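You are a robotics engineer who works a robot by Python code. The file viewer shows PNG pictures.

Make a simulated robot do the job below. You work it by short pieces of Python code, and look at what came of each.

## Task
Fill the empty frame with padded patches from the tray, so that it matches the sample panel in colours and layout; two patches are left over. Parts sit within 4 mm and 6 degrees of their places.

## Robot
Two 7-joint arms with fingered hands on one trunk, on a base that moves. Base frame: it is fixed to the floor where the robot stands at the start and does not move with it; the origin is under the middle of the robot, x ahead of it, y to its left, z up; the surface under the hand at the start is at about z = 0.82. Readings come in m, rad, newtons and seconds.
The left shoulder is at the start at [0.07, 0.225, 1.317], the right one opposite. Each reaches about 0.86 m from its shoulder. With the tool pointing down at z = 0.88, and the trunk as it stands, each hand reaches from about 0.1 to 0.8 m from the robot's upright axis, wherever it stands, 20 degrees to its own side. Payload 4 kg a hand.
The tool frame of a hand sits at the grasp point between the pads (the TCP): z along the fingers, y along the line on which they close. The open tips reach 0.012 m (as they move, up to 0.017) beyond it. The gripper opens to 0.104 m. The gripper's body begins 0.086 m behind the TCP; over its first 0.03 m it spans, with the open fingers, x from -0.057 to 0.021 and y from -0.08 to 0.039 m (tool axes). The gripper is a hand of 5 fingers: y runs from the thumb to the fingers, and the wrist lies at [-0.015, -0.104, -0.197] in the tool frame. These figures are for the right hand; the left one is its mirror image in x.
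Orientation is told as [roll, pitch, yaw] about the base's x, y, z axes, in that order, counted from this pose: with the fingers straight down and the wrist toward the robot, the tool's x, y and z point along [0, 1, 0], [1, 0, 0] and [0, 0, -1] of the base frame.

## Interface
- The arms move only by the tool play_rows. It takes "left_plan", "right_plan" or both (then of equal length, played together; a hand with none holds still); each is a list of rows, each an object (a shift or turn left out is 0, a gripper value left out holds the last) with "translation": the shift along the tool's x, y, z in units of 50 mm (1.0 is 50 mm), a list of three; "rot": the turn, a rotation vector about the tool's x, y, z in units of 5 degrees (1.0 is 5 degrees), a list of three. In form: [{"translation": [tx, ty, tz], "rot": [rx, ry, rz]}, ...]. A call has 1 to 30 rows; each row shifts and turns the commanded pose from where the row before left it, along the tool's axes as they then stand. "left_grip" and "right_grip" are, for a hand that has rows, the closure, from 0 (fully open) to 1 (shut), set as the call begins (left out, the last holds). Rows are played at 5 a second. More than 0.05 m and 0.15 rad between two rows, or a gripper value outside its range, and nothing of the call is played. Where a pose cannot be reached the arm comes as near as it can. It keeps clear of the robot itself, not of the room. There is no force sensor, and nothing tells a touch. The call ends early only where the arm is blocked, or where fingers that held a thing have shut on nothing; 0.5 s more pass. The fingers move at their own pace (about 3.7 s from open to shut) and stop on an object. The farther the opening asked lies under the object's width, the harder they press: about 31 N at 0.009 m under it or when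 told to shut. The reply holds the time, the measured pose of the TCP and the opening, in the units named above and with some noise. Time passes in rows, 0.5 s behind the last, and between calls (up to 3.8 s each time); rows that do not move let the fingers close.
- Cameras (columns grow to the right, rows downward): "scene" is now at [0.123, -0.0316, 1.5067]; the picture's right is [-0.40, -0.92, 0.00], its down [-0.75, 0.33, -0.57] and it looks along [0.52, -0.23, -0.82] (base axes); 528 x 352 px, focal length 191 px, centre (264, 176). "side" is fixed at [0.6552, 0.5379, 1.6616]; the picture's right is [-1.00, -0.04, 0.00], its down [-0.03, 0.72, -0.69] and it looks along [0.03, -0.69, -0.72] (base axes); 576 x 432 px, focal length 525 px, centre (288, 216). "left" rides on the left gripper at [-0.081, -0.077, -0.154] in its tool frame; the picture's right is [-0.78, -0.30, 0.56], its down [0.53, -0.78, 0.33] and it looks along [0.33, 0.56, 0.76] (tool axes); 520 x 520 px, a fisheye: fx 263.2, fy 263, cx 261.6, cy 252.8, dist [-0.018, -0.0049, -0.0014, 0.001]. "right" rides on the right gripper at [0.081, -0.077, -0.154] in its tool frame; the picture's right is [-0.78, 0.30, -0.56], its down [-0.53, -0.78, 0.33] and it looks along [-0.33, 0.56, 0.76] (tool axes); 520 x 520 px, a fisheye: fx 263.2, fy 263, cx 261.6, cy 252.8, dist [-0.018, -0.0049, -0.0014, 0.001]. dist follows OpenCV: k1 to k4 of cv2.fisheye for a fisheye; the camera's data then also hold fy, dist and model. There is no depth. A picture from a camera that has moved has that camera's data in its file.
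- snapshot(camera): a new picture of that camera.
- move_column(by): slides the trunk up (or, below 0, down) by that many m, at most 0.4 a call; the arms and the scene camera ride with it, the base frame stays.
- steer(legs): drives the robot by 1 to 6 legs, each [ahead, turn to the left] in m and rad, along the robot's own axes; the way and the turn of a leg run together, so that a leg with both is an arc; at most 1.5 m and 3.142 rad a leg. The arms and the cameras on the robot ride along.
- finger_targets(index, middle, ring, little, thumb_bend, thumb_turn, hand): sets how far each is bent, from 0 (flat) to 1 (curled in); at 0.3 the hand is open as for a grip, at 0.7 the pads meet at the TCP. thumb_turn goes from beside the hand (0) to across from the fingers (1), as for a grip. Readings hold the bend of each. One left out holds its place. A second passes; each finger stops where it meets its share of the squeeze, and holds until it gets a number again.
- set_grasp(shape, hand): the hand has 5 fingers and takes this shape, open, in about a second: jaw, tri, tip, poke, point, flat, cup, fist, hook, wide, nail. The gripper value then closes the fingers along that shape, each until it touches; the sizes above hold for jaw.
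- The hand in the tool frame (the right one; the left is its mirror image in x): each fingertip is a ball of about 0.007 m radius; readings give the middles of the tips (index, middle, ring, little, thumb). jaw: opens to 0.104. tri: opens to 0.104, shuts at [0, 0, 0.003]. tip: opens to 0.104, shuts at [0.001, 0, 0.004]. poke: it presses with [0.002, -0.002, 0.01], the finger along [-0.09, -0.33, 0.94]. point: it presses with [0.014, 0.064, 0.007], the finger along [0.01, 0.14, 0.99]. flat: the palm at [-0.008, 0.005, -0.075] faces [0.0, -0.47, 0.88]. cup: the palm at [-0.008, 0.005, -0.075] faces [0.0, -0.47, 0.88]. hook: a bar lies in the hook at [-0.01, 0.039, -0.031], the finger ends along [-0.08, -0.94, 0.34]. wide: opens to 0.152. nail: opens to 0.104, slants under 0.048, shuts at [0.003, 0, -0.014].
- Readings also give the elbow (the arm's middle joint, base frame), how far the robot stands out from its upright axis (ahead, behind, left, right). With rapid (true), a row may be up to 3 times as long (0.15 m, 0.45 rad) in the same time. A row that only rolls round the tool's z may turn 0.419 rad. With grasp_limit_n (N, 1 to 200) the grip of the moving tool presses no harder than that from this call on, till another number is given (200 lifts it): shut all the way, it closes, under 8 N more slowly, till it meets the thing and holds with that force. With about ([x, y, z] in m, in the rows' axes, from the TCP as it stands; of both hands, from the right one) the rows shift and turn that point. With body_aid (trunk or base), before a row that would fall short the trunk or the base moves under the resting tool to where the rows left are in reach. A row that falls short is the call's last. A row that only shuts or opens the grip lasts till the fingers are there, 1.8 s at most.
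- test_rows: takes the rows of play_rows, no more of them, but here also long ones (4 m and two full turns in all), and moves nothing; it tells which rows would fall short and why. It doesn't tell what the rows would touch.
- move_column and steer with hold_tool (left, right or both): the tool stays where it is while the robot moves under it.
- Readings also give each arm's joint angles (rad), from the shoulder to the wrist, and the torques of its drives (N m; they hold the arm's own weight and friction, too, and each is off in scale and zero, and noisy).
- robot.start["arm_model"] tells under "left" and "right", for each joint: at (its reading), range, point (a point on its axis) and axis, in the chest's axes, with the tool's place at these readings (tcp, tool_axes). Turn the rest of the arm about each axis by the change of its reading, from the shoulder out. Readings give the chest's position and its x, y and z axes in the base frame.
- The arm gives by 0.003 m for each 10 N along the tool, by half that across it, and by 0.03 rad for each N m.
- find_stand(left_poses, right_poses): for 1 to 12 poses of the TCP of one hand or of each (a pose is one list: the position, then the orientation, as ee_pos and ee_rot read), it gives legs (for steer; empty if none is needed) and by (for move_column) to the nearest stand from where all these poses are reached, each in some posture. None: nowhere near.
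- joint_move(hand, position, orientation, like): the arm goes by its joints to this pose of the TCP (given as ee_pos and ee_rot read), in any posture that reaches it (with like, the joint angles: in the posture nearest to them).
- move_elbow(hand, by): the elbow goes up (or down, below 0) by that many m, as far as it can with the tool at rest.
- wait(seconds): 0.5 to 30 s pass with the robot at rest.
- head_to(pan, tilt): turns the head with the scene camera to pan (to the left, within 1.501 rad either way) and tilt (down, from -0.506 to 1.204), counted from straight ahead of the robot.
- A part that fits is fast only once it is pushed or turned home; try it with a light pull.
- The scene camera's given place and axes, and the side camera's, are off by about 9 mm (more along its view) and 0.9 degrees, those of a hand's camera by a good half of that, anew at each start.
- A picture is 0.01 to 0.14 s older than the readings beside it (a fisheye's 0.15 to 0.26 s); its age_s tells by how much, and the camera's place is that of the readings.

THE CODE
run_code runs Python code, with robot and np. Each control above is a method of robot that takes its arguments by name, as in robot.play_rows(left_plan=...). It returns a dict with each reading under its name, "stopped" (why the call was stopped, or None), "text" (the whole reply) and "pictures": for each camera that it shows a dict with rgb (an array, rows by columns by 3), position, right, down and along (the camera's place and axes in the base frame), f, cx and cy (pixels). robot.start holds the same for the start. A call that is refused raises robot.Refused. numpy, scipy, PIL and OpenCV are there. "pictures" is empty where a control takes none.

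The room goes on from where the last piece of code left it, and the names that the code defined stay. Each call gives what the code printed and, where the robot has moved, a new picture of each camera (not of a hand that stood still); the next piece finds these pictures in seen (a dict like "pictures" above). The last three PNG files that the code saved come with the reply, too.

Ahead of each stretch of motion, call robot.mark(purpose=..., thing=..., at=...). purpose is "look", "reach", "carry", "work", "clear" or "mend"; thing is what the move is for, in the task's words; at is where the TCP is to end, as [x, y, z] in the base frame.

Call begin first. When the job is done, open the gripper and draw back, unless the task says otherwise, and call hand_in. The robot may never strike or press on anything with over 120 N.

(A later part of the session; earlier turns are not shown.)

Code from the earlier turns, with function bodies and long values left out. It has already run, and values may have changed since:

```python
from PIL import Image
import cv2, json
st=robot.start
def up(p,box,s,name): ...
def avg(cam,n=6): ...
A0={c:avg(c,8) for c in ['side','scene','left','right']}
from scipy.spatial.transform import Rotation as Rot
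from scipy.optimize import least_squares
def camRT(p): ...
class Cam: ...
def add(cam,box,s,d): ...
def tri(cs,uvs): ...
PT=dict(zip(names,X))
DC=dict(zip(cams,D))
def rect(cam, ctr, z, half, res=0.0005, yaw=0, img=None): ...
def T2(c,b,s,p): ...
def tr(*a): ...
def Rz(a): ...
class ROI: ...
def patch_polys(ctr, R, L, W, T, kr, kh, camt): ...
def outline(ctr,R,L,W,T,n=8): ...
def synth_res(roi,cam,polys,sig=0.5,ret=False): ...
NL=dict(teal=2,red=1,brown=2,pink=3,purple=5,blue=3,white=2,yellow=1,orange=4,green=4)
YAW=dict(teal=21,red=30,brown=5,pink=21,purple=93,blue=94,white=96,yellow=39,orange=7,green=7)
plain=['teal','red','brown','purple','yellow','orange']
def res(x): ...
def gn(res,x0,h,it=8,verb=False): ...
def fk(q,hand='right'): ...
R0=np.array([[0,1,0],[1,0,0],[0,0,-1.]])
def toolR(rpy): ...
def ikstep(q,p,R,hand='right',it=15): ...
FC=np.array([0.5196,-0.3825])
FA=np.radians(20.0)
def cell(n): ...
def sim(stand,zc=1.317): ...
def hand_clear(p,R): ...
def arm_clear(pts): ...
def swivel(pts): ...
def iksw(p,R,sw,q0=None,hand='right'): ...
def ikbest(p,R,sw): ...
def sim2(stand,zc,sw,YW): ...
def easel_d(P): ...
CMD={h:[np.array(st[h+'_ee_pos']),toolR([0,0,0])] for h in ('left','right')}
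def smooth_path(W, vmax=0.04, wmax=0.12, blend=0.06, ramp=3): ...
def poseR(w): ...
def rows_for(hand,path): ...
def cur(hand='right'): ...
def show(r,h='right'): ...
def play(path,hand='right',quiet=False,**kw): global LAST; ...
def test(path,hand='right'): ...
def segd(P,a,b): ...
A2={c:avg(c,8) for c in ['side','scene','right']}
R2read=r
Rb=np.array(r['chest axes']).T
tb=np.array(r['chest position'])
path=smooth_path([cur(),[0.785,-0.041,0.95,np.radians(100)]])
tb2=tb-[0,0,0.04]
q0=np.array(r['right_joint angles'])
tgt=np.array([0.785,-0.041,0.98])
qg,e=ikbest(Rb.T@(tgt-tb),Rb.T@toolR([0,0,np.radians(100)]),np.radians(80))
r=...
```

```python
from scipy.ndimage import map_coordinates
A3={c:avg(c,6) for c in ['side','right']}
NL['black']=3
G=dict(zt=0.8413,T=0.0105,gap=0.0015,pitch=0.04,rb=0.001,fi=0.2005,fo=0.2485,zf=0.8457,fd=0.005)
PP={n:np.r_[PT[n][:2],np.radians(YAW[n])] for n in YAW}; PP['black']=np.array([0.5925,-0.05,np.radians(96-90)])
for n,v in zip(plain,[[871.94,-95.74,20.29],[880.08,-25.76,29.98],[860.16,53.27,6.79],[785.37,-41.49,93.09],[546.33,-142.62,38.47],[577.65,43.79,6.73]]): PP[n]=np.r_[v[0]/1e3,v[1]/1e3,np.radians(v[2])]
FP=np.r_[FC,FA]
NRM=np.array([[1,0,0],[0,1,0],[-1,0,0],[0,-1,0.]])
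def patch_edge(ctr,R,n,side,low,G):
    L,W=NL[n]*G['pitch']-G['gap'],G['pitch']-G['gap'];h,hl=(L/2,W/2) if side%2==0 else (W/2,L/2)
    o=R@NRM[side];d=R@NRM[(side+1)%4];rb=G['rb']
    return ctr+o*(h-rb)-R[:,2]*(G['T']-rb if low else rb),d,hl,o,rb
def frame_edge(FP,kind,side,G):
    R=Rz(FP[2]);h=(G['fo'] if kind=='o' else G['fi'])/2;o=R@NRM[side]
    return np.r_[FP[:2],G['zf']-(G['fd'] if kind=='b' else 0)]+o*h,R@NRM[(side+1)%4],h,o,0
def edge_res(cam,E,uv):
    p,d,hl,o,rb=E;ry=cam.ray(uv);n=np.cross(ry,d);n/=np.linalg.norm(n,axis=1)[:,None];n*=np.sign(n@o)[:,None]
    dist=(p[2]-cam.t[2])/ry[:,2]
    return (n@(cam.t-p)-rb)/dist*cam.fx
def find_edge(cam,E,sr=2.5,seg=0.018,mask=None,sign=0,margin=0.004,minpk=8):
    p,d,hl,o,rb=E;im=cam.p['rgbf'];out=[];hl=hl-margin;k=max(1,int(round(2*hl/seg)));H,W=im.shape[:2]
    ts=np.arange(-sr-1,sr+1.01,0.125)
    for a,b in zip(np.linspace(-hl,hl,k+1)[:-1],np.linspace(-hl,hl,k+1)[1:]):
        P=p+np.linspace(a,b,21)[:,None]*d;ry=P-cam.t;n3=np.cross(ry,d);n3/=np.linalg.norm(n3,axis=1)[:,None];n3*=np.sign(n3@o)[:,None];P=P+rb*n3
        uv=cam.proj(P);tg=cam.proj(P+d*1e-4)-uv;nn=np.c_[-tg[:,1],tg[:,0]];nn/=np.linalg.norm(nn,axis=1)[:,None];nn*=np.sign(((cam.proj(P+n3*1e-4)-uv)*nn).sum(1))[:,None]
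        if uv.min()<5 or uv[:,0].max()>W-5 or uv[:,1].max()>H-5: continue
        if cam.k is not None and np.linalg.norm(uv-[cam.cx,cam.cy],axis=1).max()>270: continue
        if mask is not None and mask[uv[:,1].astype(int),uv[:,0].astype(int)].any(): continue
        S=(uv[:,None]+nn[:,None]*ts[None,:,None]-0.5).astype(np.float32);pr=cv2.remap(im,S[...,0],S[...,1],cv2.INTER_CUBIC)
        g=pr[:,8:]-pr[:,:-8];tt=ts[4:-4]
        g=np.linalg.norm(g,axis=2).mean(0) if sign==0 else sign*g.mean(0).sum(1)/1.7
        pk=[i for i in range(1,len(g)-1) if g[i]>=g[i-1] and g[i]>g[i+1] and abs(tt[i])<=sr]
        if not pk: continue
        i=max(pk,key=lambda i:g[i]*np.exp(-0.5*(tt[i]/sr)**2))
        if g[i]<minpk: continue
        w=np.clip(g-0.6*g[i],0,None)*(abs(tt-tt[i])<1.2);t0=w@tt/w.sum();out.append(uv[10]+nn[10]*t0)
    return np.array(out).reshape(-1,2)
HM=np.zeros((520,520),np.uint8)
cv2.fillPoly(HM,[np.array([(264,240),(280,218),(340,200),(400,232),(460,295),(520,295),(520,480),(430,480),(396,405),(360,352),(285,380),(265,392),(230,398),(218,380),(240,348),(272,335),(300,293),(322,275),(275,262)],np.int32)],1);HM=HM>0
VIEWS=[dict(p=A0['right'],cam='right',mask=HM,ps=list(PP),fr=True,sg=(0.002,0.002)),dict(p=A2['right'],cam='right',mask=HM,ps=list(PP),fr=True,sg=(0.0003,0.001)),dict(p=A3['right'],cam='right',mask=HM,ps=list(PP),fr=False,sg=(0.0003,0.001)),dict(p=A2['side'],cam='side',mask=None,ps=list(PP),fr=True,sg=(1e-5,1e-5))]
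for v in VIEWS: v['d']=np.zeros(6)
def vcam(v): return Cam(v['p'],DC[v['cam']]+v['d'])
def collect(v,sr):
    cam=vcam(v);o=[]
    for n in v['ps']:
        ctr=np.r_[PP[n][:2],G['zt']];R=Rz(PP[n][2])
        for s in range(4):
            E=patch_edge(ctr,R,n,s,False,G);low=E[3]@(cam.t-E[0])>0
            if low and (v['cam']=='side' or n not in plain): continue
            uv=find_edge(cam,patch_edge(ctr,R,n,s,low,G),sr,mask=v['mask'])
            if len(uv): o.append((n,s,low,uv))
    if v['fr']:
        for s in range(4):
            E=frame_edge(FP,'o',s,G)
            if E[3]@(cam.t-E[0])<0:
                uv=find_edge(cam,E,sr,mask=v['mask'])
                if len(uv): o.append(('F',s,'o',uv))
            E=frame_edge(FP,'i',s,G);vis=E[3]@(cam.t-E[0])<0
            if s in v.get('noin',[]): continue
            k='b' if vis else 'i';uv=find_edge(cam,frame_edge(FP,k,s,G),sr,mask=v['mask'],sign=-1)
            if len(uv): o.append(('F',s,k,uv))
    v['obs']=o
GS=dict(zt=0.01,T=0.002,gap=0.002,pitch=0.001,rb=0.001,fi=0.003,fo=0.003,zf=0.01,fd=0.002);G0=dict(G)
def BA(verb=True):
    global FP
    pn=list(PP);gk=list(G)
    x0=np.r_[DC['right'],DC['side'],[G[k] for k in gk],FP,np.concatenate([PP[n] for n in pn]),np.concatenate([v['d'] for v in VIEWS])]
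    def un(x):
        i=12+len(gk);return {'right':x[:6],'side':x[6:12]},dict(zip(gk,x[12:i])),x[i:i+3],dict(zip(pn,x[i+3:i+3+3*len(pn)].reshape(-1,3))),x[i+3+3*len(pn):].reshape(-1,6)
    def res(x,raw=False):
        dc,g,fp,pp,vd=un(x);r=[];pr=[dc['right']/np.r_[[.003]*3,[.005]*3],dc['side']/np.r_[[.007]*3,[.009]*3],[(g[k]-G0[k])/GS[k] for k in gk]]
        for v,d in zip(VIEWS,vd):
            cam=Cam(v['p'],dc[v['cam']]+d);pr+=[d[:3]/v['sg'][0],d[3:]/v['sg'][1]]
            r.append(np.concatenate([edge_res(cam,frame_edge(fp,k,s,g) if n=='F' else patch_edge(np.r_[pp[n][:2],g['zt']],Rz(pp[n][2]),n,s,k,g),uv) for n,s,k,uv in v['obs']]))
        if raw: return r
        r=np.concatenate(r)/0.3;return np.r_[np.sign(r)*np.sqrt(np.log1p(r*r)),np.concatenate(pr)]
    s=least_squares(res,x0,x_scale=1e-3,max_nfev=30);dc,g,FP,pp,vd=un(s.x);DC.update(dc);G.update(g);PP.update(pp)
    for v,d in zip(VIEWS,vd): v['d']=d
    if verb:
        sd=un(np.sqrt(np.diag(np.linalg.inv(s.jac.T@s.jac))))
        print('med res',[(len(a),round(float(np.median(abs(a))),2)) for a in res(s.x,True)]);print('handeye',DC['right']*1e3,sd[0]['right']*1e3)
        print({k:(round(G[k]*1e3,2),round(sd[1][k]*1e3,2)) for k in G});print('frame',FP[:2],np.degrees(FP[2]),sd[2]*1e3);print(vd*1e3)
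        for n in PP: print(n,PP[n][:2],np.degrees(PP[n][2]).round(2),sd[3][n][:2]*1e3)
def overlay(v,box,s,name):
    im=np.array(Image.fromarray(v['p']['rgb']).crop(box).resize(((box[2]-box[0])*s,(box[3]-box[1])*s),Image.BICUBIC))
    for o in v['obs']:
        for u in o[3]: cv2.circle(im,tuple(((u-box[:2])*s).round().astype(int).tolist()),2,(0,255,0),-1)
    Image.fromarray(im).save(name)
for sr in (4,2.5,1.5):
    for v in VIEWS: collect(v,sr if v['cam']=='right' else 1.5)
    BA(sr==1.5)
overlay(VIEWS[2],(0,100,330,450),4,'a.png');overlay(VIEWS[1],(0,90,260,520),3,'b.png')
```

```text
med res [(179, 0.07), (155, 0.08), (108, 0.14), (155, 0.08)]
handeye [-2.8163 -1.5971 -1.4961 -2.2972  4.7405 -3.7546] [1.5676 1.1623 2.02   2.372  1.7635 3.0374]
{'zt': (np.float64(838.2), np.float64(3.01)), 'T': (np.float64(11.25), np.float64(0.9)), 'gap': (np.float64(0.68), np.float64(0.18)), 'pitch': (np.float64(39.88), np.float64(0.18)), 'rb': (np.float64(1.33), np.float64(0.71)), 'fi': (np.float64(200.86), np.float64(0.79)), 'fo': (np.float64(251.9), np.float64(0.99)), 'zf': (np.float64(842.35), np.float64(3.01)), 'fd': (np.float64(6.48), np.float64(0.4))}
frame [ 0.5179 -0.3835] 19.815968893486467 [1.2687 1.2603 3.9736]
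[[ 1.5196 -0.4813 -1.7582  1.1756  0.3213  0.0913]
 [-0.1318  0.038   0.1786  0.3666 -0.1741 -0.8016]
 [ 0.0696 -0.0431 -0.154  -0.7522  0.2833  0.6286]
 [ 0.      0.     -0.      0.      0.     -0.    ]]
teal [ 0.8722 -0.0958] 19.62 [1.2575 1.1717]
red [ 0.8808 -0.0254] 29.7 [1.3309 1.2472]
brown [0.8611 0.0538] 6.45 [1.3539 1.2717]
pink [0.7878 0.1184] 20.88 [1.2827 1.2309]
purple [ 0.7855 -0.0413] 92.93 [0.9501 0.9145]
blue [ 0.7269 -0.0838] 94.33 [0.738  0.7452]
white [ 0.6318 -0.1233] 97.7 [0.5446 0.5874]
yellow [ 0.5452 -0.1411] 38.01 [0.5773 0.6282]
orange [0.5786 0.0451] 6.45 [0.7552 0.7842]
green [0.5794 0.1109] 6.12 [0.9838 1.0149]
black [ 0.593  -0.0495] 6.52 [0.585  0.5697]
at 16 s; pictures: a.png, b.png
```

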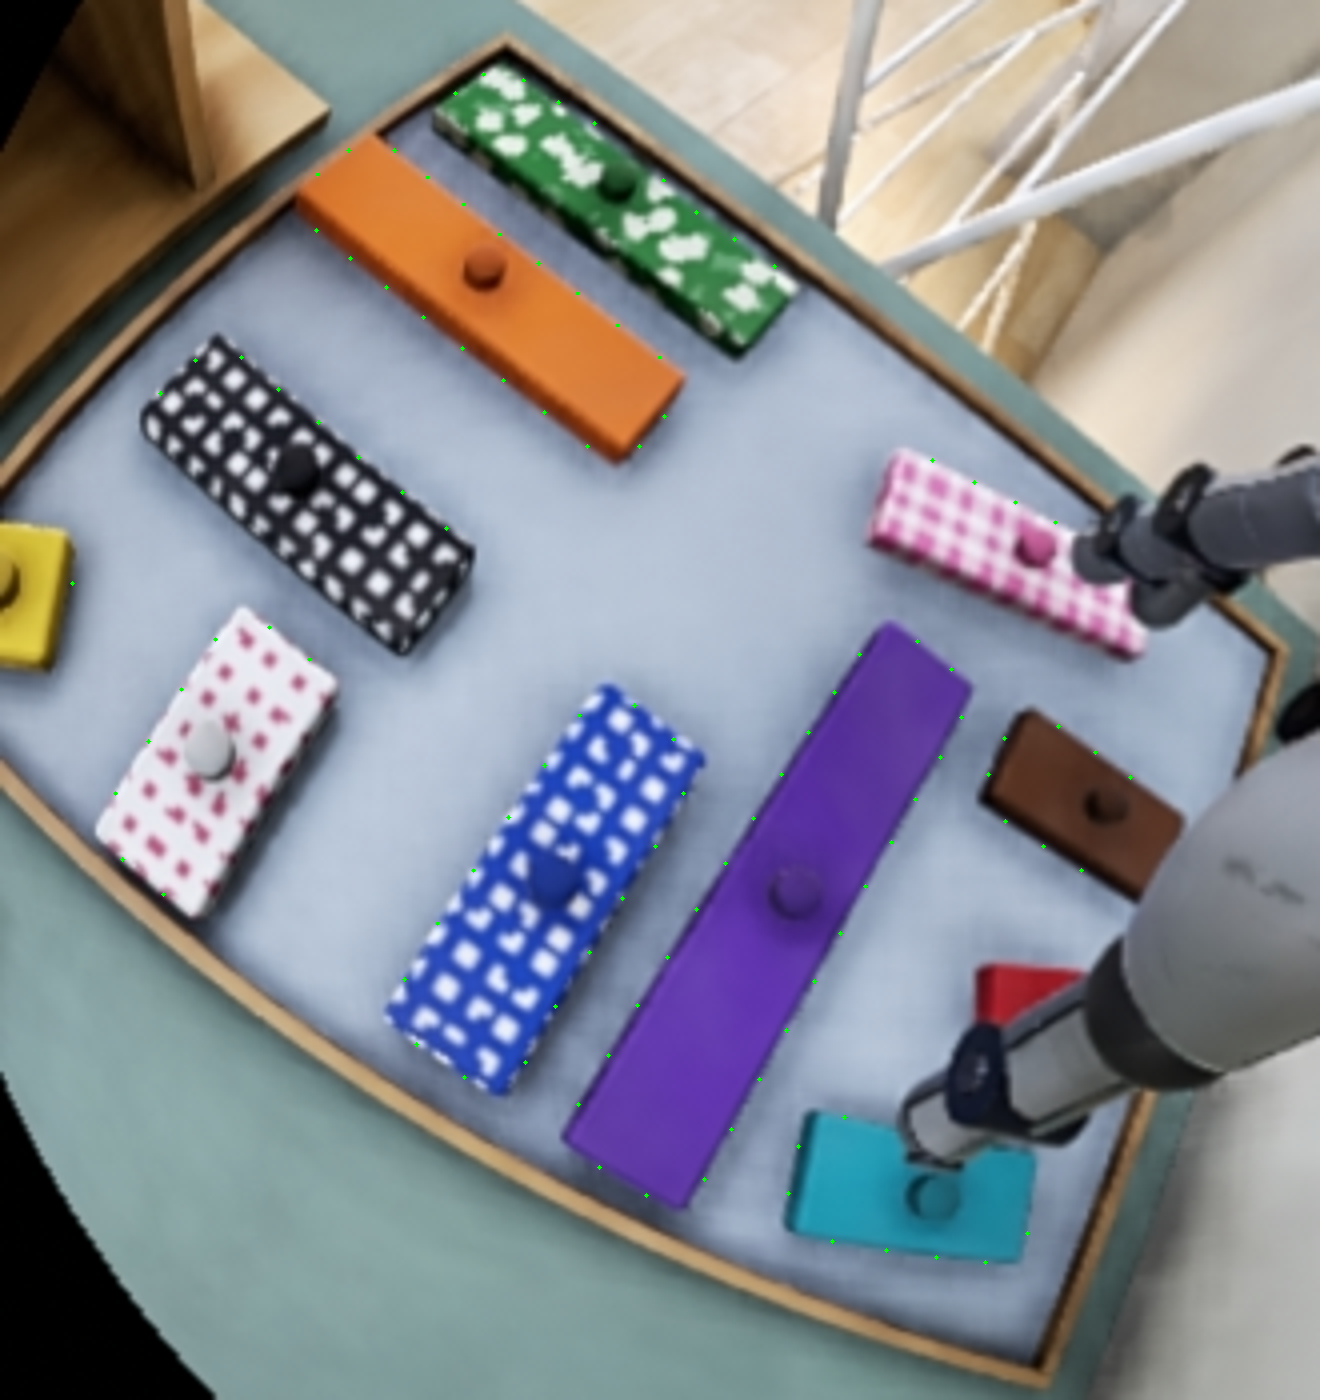

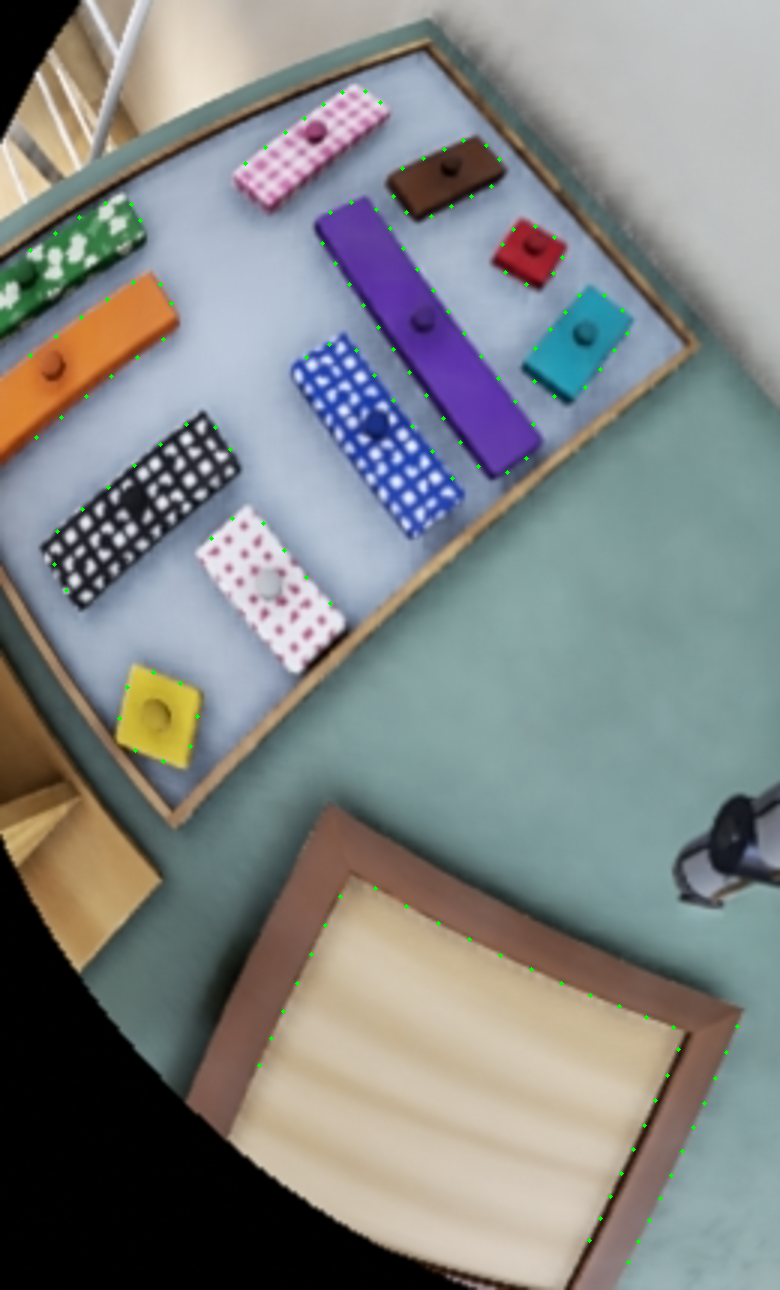

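```python
def tips_overlay(p,r,name,box,s,camname='right',extra=None):
    cam=Cam(p,DC[camname]);R=toolR(r['right_ee_rot']);t=np.array(r['right_ee_pos'])
    im=np.array(Image.fromarray(p['rgb']).crop(box).resize(((box[2]-box[0])*s,(box[3]-box[1])*s),Image.BICUBIC))
    for i in (0,1,4):
        P=R@r['right_fingertips'][i]+t;u=(cam.proj(P)[0]-box[:2])*s;rad=0.007/np.linalg.norm(P-cam.t)*cam.fx*s
        cv2.circle(im,tuple(u.round().astype(int).tolist()),int(rad),(0,255,0),1)
    if extra is not None:
        for u in (cam.proj(extra)-box[:2])*s: cv2.circle(im,tuple(u.round().astype(int).tolist()),1,(255,255,0),-1)
    Image.fromarray(im).save(name)
R3read=r
tips_overlay(A3['right'],r,'a.png',(200,205,340,405),6)
r=robot.move_column(by=-0.04);show(r);CMD['right'][0]=CMD['right'][0]-[0,0,0.04]
path=smooth_path([cur(),np.r_[PP['purple'][:2],0.878,np.radians(100)]],vmax=0.007)
r=play(path,right_grip=0.71);print(r['right_fingertips'],r['right_bend'])
```

```text
t 17.2 stop None pos [0.7857, -0.0417, 0.9402] rot [ 0.23 -0.06 99.69] gap 0.1023 q [ 69  33 -73  51 108 -66 -69] elbow [0.5746, -0.3303, 1.1802] chest [0.1044, -0.1088, 1.2773]
t 19.9 stop None pos [0.7839, -0.0404, 0.8779] rot [ 0.23 -0.06 99.69] gap 0.0297 q [ 64  28 -71  42 107 -64 -76] elbow [0.5644, -0.3054, 1.1494] chest [0.1046, -0.1086, 1.2773]
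  err mm [-1.6098  0.8724 -0.1   ]
[[0.0093, 0.0219, 0.0043], [-0.0086, 0.0216, 0.0028], [-0.0252, -0.0063, -0.0551], [-0.0364, -0.0089, -0.0616], [0.0001, -0.0229, 0.0031]] [0.58, 0.59, 0.95, 0.96, 0.58, 1.0]
at 20 s; pictures: scene, right, left, side, a.png
```

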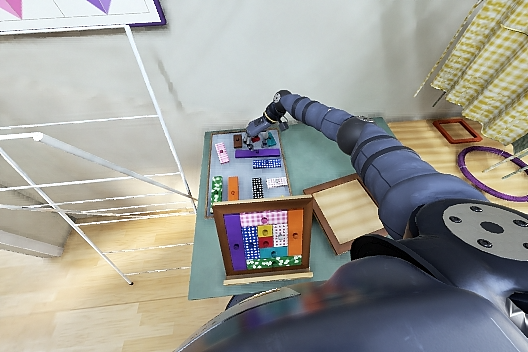

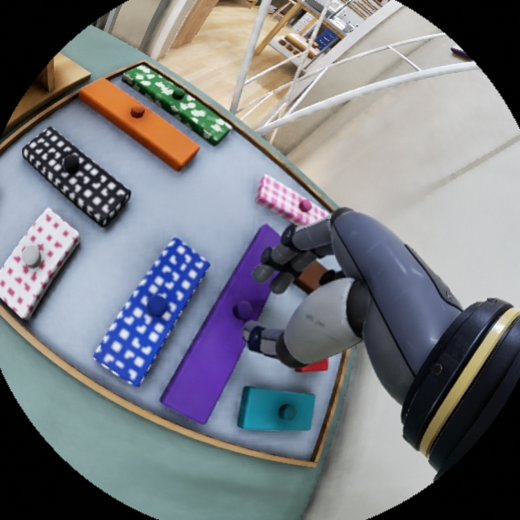

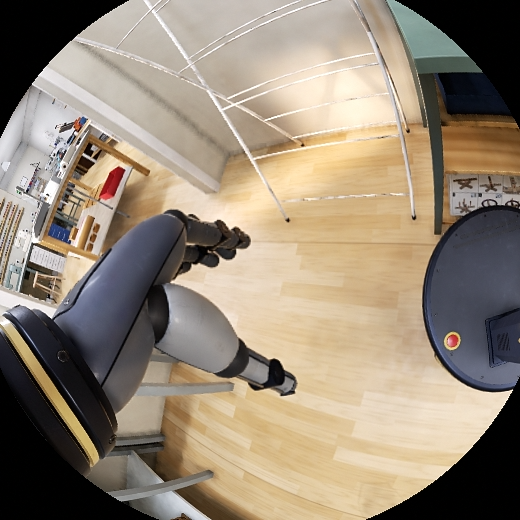

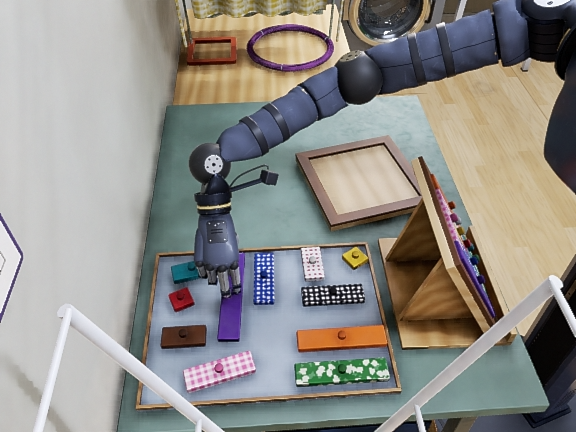

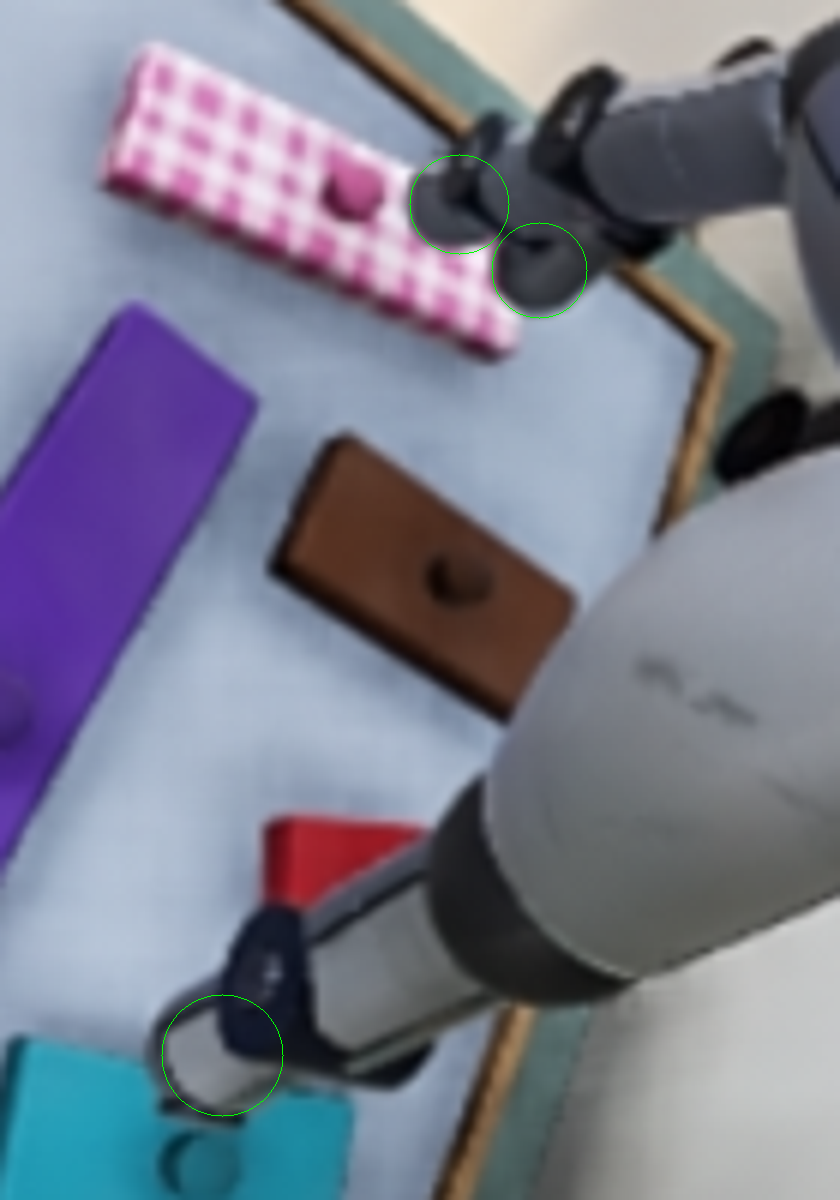

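```python
A4={c:avg(c,6) for c in ['side','right']};R4read=r
def tool_from_cam(p,Rc=None):
    R,t=camRT(p);Rt=R@RCAM.T;return t-Rt@TCAM,Rt
for p,rr in ((A0['right'],st),(A2['right'],R2read),(A3['right'],R3read),(A4['right'],R4read)):
    R,t=camRT(p);Rt=toolR(rr['right_ee_rot']);print(Rt.T@(t-rr['right_ee_pos']),Rot.from_matrix(Rt.T@R).as_rotvec())
HM2=np.zeros((520,520),np.uint8)
cv2.fillPoly(HM2,[np.array([(247,275),(258,248),(283,220),(320,214),(340,200),(400,232),(460,295),(520,295),(520,480),(430,480),(396,405),(360,352),(296,373),(248,356),(238,340),(242,320),(258,316),(280,324),(300,295),(272,299)],np.int32)],1);HM2=HM2>0
for v in VIEWS[1:3]: v['sg']=(0.0007,0.0012)
VIEWS.append(dict(p=A4['right'],cam='right',mask=HM2,ps=list(PP),fr=False,sg=(0.0007,0.0012),d=np.zeros(6)))
for sr in (3,1.5):
    collect(VIEWS[-1],sr);BA(sr==1.5)
def knob_pts(ctr,kr=0.0075,kh=0.01):
    a=np.arange(36)*np.pi/18;k=np.c_[kr*np.cos(a),kr*np.sin(a),0*a]+ctr;return np.r_[k,k+[0,0,kh]]
tips_overlay(A4['right'],r,'a.png',(215,240,315,430),7,extra=np.r_[knob_pts(np.r_[PP['purple'][:2],G['zt']]),knob_pts(np.r_[PP['teal'][:2],G['zt']])])
tips_overlay(A4['side'],r,'b.png',(190,250,270,320),12,'side')
tips_overlay(A2['side'],R2read,'c.png',(230,80,330,150),12,'side')
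```

```text
[ 0.0821 -0.0775 -0.1538] [-0.6745  0.6706  2.508 ]
[ 0.0815 -0.0762 -0.1542] [-0.6757  0.6706  2.5072]
[ 0.0818 -0.0765 -0.1539] [-0.6738  0.6712  2.5062]
[ 0.082  -0.0769 -0.1543] [-0.674   0.6724  2.505 ]
med res [(179, 0.08), (155, 0.1), (108, 0.15), (155, 0.08), (95, 0.11)]
handeye [-2.7912 -1.1042 -1.768  -1.8485  4.1428 -3.0272] [1.6046 1.2381 2.0462 2.3413 1.6549 3.0235]
{'zt': (np.float64(838.3), np.float64(2.9)), 'T': (np.float64(11.72), np.float64(0.8)), 'gap': (np.float64(0.59), np.float64(0.14)), 'pitch': (np.float64(39.85), np.float64(0.16)), 'rb': (np.float64(1.45), np.float64(0.65)), 'fi': (np.float64(200.71), np.float64(0.76)), 'fo': (np.float64(251.74), np.float64(0.96)), 'zf': (np.float64(842.09), np.float64(2.9)), 'fd': (np.float64(6.46), np.float64(0.4))}
frame [ 0.5175 -0.3833] 19.817390544909056 [1.3727 1.3258 3.9881]
[[ 1.2384 -0.5138 -1.2825  1.0015  0.451  -0.3885]
 [-0.4236  0.0463  0.4988  0.3939 -0.0917 -1.0879]
 [-0.1802 -0.5359  0.1165 -0.5337  0.4494  0.432 ]
 [ 0.      0.     -0.     -0.      0.     -0.    ]
 [ 0.3009  0.4933 -0.5543 -0.327  -0.2817  0.6215]]
teal [ 0.8717 -0.0957] 19.63 [1.3025 1.3105]
red [ 0.8804 -0.0253] 29.43 [1.3712 1.3678]
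brown [0.8607 0.0538] 6.49 [1.3952 1.3846]
pink [0.7874 0.1184] 20.94 [1.3528 1.3176]
purple [ 0.785  -0.0413] 92.94 [1.0476 1.0681]
blue [ 0.7265 -0.0837] 94.3 [0.8831 0.9141]
white [ 0.6315 -0.1233] 97.57 [0.7522 0.7796]
yellow [ 0.5448 -0.1411] 37.91 [0.7705 0.8012]
orange [0.5781 0.0451] 6.47 [0.8916 0.9057]
green [0.5791 0.1109] 6.19 [1.0861 1.0815]
black [ 0.5926 -0.0495] 6.55 [0.7656 0.761 ]
at 20 s; pictures: a.png, b.png, c.png
```

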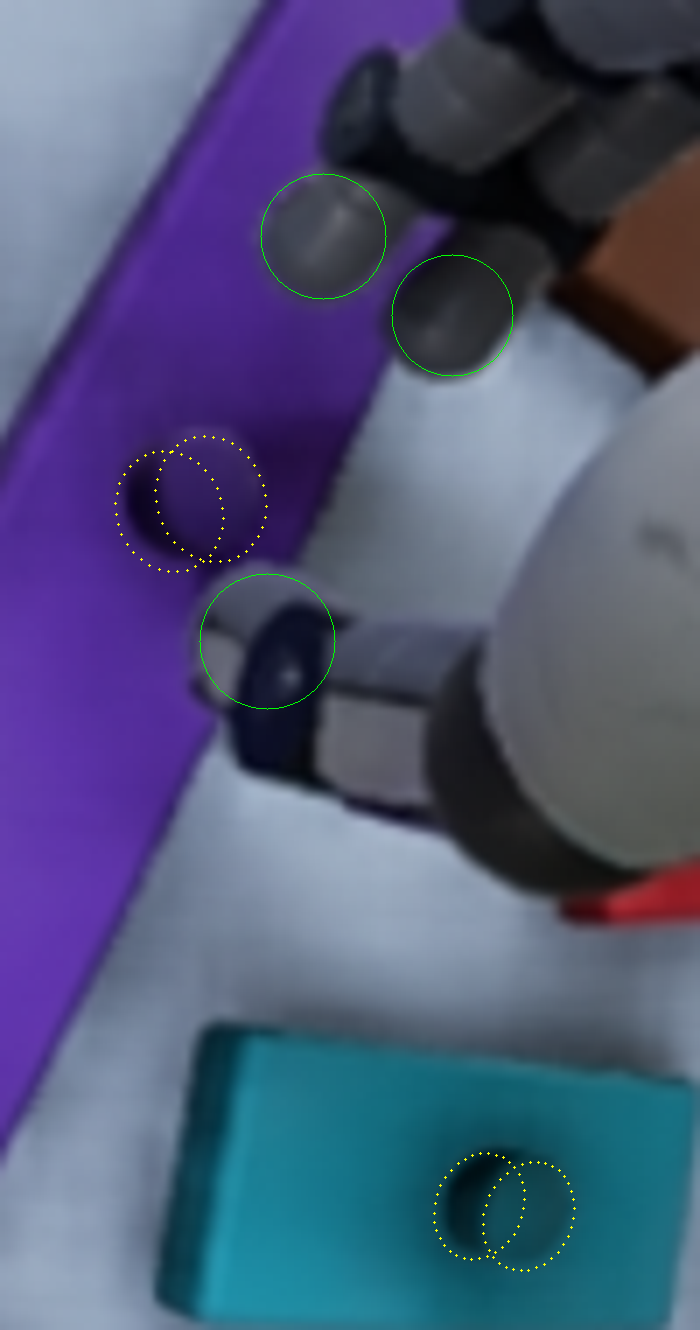

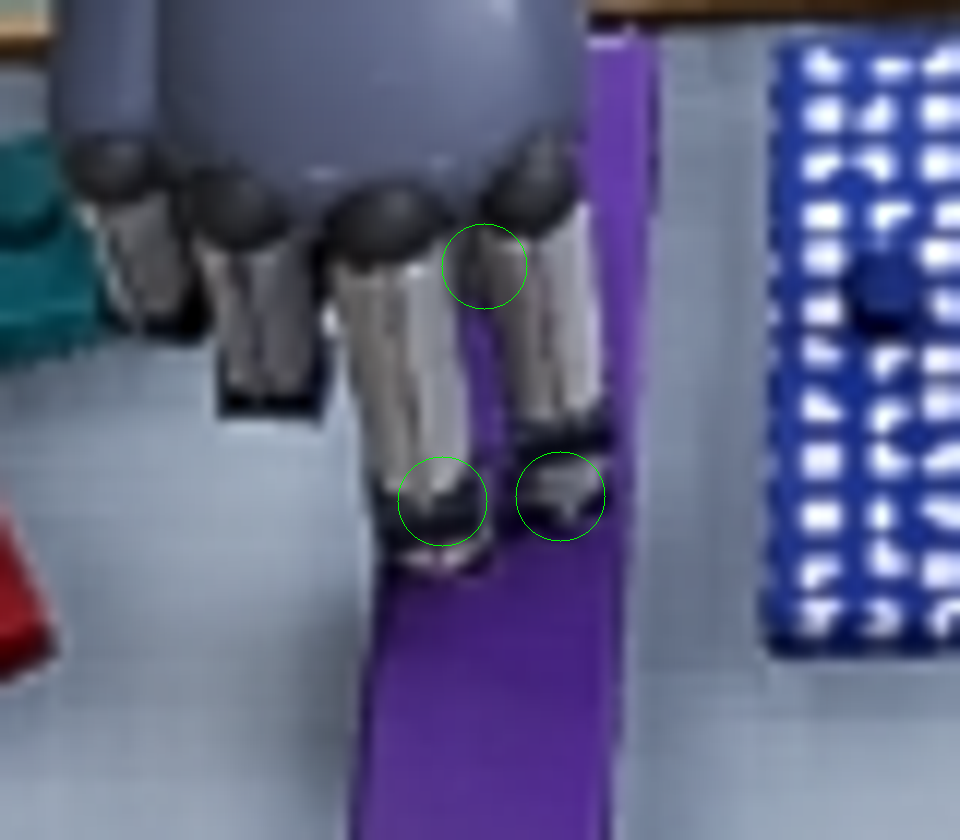

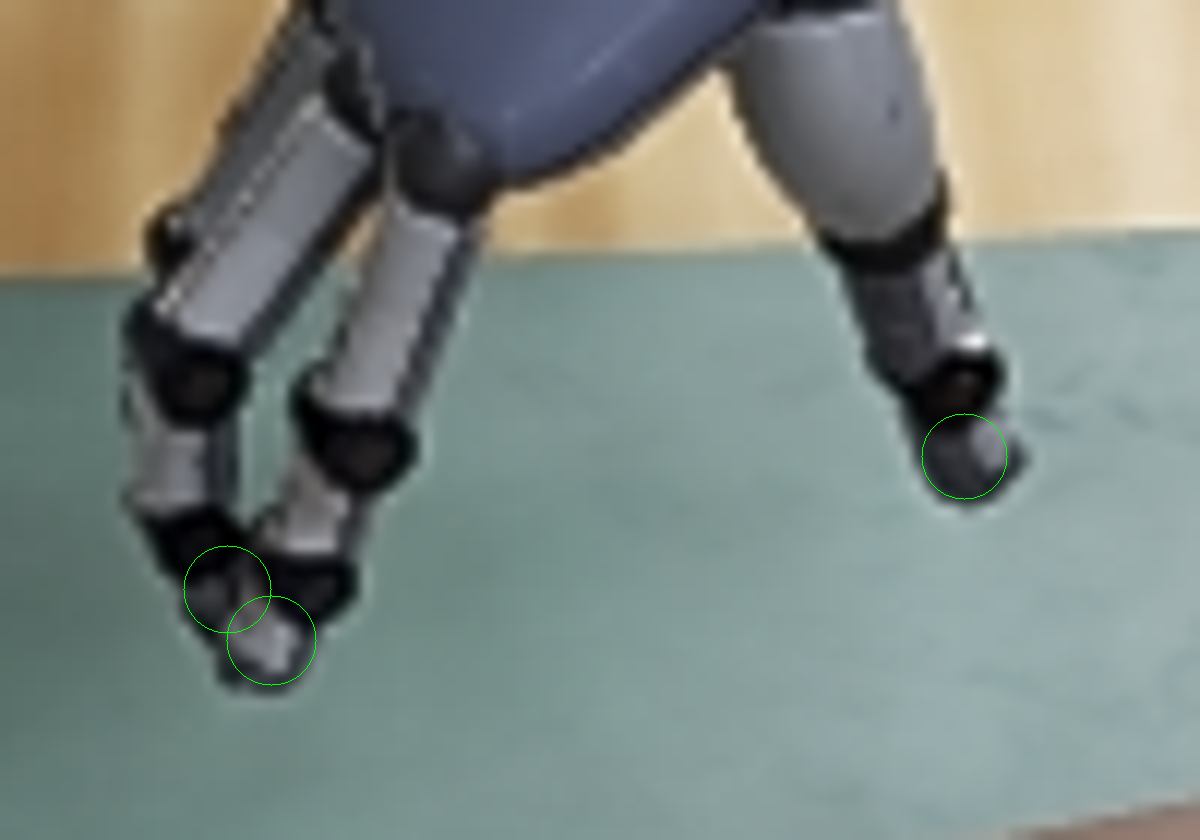

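```python
TCAM=np.array([0.0815,-0.0768,-0.154]);RCAM=Rot.from_rotvec([-0.6745,0.6712,2.5066]).as_matrix()
def true_tool(v):
    c=vcam(v);d=DC['right'];Rn=c.R@Rot.from_rotvec(d[3:]).as_matrix().T;tn=c.t-Rn@d[:3];Rt=Rn@RCAM.T
    return tn-Rt@TCAM,Rt
def rpy(R): return Rot.from_matrix(R@R0.T).as_euler('xyz')
for v in VIEWS:
    if v['cam']=='right':
        a,b=tool_from_cam(v['p']),true_tool(v);print(a[0],np.degrees(rpy(a[1])),b[0],np.degrees(rpy(b[1])))
KN=np.array([0.0002,0.0016,0.0108])
tp,tR=true_tool(VIEWS[-1]);goal=np.r_[PP['purple'][:2],G['zt']]-tR@KN;print(goal,goal-tp)
r=play(smooth_path([cur(),cur()+np.r_[goal-tp,0]],vmax=0.01))
print(R4read['right_joint torques'],r['right_joint torques'],r['right_fingertips'])
p=avg('right',3);print(tool_from_cam(p)[0],tool_from_cam(p)[0]-tool_from_cam(A4['right'])[0])
tips_overlay(p,r,'a.png',(215,240,315,370),8,extra=knob_pts(np.r_[PP['purple'][:2],G['zt']]))
```

```text
[ 0.487  -0.3703  1.0813] [ 0.0234  0.0252 -0.014 ] [ 0.4873 -0.3705  1.0833] [ 0.008  -0.0255  0.0265]
[ 0.7003 -0.2514  1.0829] [ 0.078   0.0102 23.7764] [ 0.7004 -0.2512  1.0823] [ 0.0542  0.0165 23.8381]
[ 0.7845 -0.0407  0.9797] [ 0.2472 -0.0484 99.8442] [ 0.7841 -0.0404  0.9797] [ 0.2319 -0.0467 99.7998]
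[ 0.7833 -0.0404  0.8782] [ 0.2265 -0.0995 99.7842] [ 0.7837 -0.041   0.8786] [ 0.2533 -0.0882 99.7521]
[ 0.7855 -0.0429  0.8491] [ 0.0018 -0.0019 -0.0295]
t 21.4 stop None pos [0.7866, -0.0432, 0.8516] rot [ 0.17 -0.17 99.69] gap 0.0302 q [ 62  25 -70  35 108 -64 -82] elbow [0.5583, -0.2862, 1.1412] chest [0.103, -0.1093, 1.2766]
  err mm [-0.7165 -0.0706  3.0845]
[17.54, 1.52, 5.82, 2.12, 0.7, 0.34, -0.02] [14.74, 1.59, 3.41, 2.03, 0.31, 0.35, -0.02] [[0.0093, 0.0212, 0.0044], [-0.0086, 0.0216, 0.0028], [-0.0252, -0.0063, -0.0551], [-0.0364, -0.0089, -0.0616], [0.0001, -0.0229, 0.0031]]
[ 0.7865 -0.0435  0.852 ] [ 0.0032 -0.0031 -0.0263]
at 21 s; pictures: scene, right, side, a.png
```

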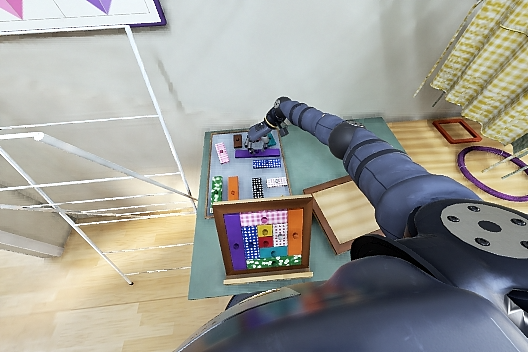

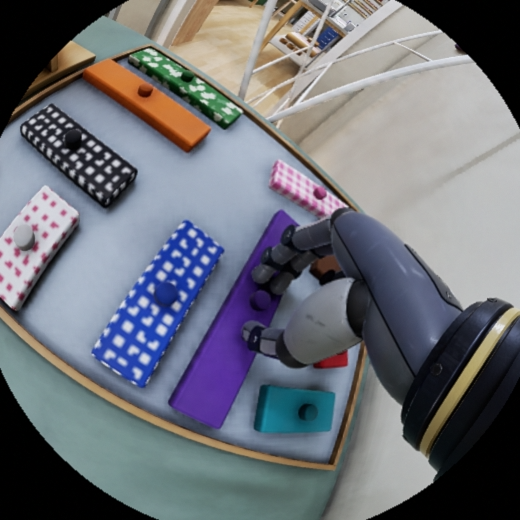

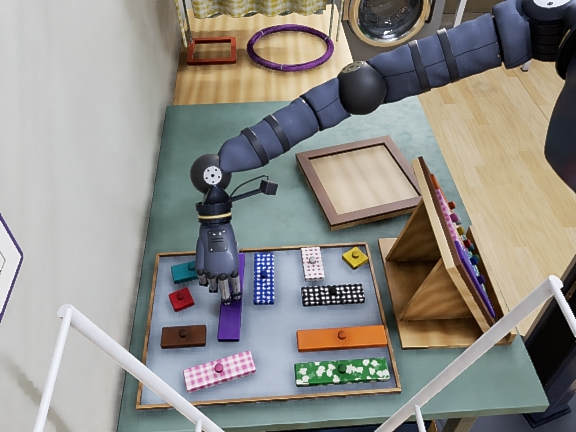

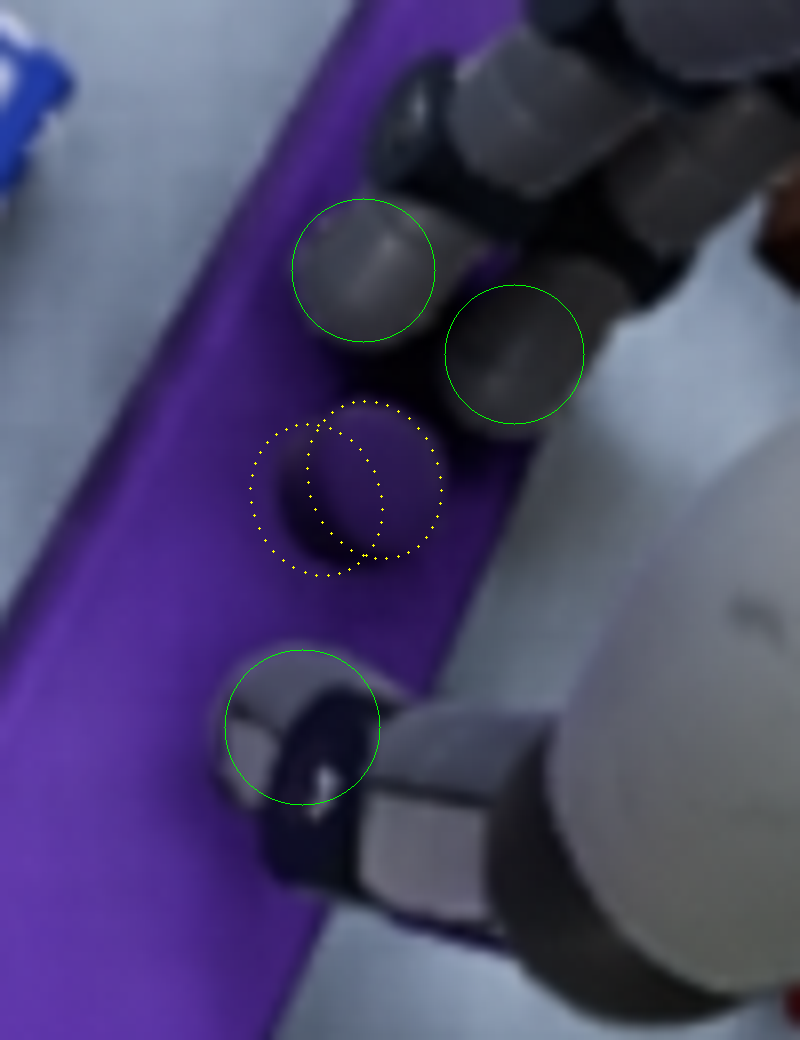

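```python
A5={c:avg(c,8) for c in ['side','right','scene']};R5read=r
VIEWS.append(dict(p=A5['right'],cam='right',mask=HM2,ps=list(PP),fr=False,sg=(0.0007,0.0012),d=np.zeros(6)))
for sr in (3,1.5):
    collect(VIEWS[-1],sr);BA(False)
print({k:round(G[k]*1e3,2) for k in G},VIEWS[-1]['d']*1e3,DC['right']*1e3)
tp,tR=true_tool(VIEWS[-1]);cam=vcam(VIEWS[-1]);print('patch top in tool',tR.T@(np.r_[PP['purple'][:2],G['zt']]-tp))
def onx(uv,x):
    d=tR.T@cam.ray(uv)[0];o=tR.T@(cam.t-tp);return o+d*(x-o[0])/d[0]
print('index DIP',onx((215+408/8,240+118/8),0.017),'thumb IP',onx((215+322/8,240+790/8),0.009))
def gam(p,g=0.6): return (255*(np.clip(p['rgbf'],0,255)/255)**g).astype(np.uint8)
up(gam(A5['right']),(230,220,330,370),8,'a.png');up(gam(A5['scene'],0.8),(232,115,282,165),20,'b.png');up(gam(A5['right'],0.8),(55,75,165,160),12,'c.png')
for n in ['teal','orange']:
  for v in VIEWS[-2:]:
    cam_=vcam(v);ctr=np.r_[PP[n][:2],G['zt']];roi=ROI(cam_,knob_pts(ctr),m=2)
    f=lambda x:synth_res(roi,cam_,[None]*5+patch_polys(ctr+[0,0,x[2]/1e3],np.eye(3),.04,.04,.01,x[0]/1e3,(x[1]-x[2])/1e3,cam_.t)[5:]) 
    def f(x):
        P=patch_polys(ctr+[0,0,x[2]/1e3],np.eye(3),.2,.2,.01,x[0]/1e3,(x[1]-x[2])/1e3,cam_.t);return synth_res(roi,cam_,P)
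    print(n,gn(f,[7.3,10,1],0.1,12))
```

```text
{'zt': np.float64(838.98), 'T': np.float64(12.51), 'gap': np.float64(0.53), 'pitch': np.float64(39.81), 'rb': np.float64(1.91), 'fi': np.float64(200.55), 'fo': np.float64(251.54), 'zf': np.float64(842.35), 'fd': np.float64(6.46)} [-0.5001 -0.0958 -0.0773  0.4212 -0.9099  0.0399] [-2.8907 -1.3052 -1.7285 -1.477   3.9265 -2.9334]
patch top in tool [0.0004 0.0027 0.0127]
index DIP [ 0.017   0.0295 -0.009 ] thumb IP [ 0.009  -0.0341 -0.0191]
teal (array([7.5783, 9.6976, 1.7651]), np.float64(4.978918268557236))
teal (array([7.3703, 9.3624, 1.2528]), np.float64(6.387913412620676))
orange (array([7.0734, 9.6967, 0.8521]), np.float64(15.844046066078542))
orange (array([6.9073, 9.2882, 0.488 ]), np.float64(16.696010526132582))
at 21 s; pictures: a.png, b.png, c.png
```

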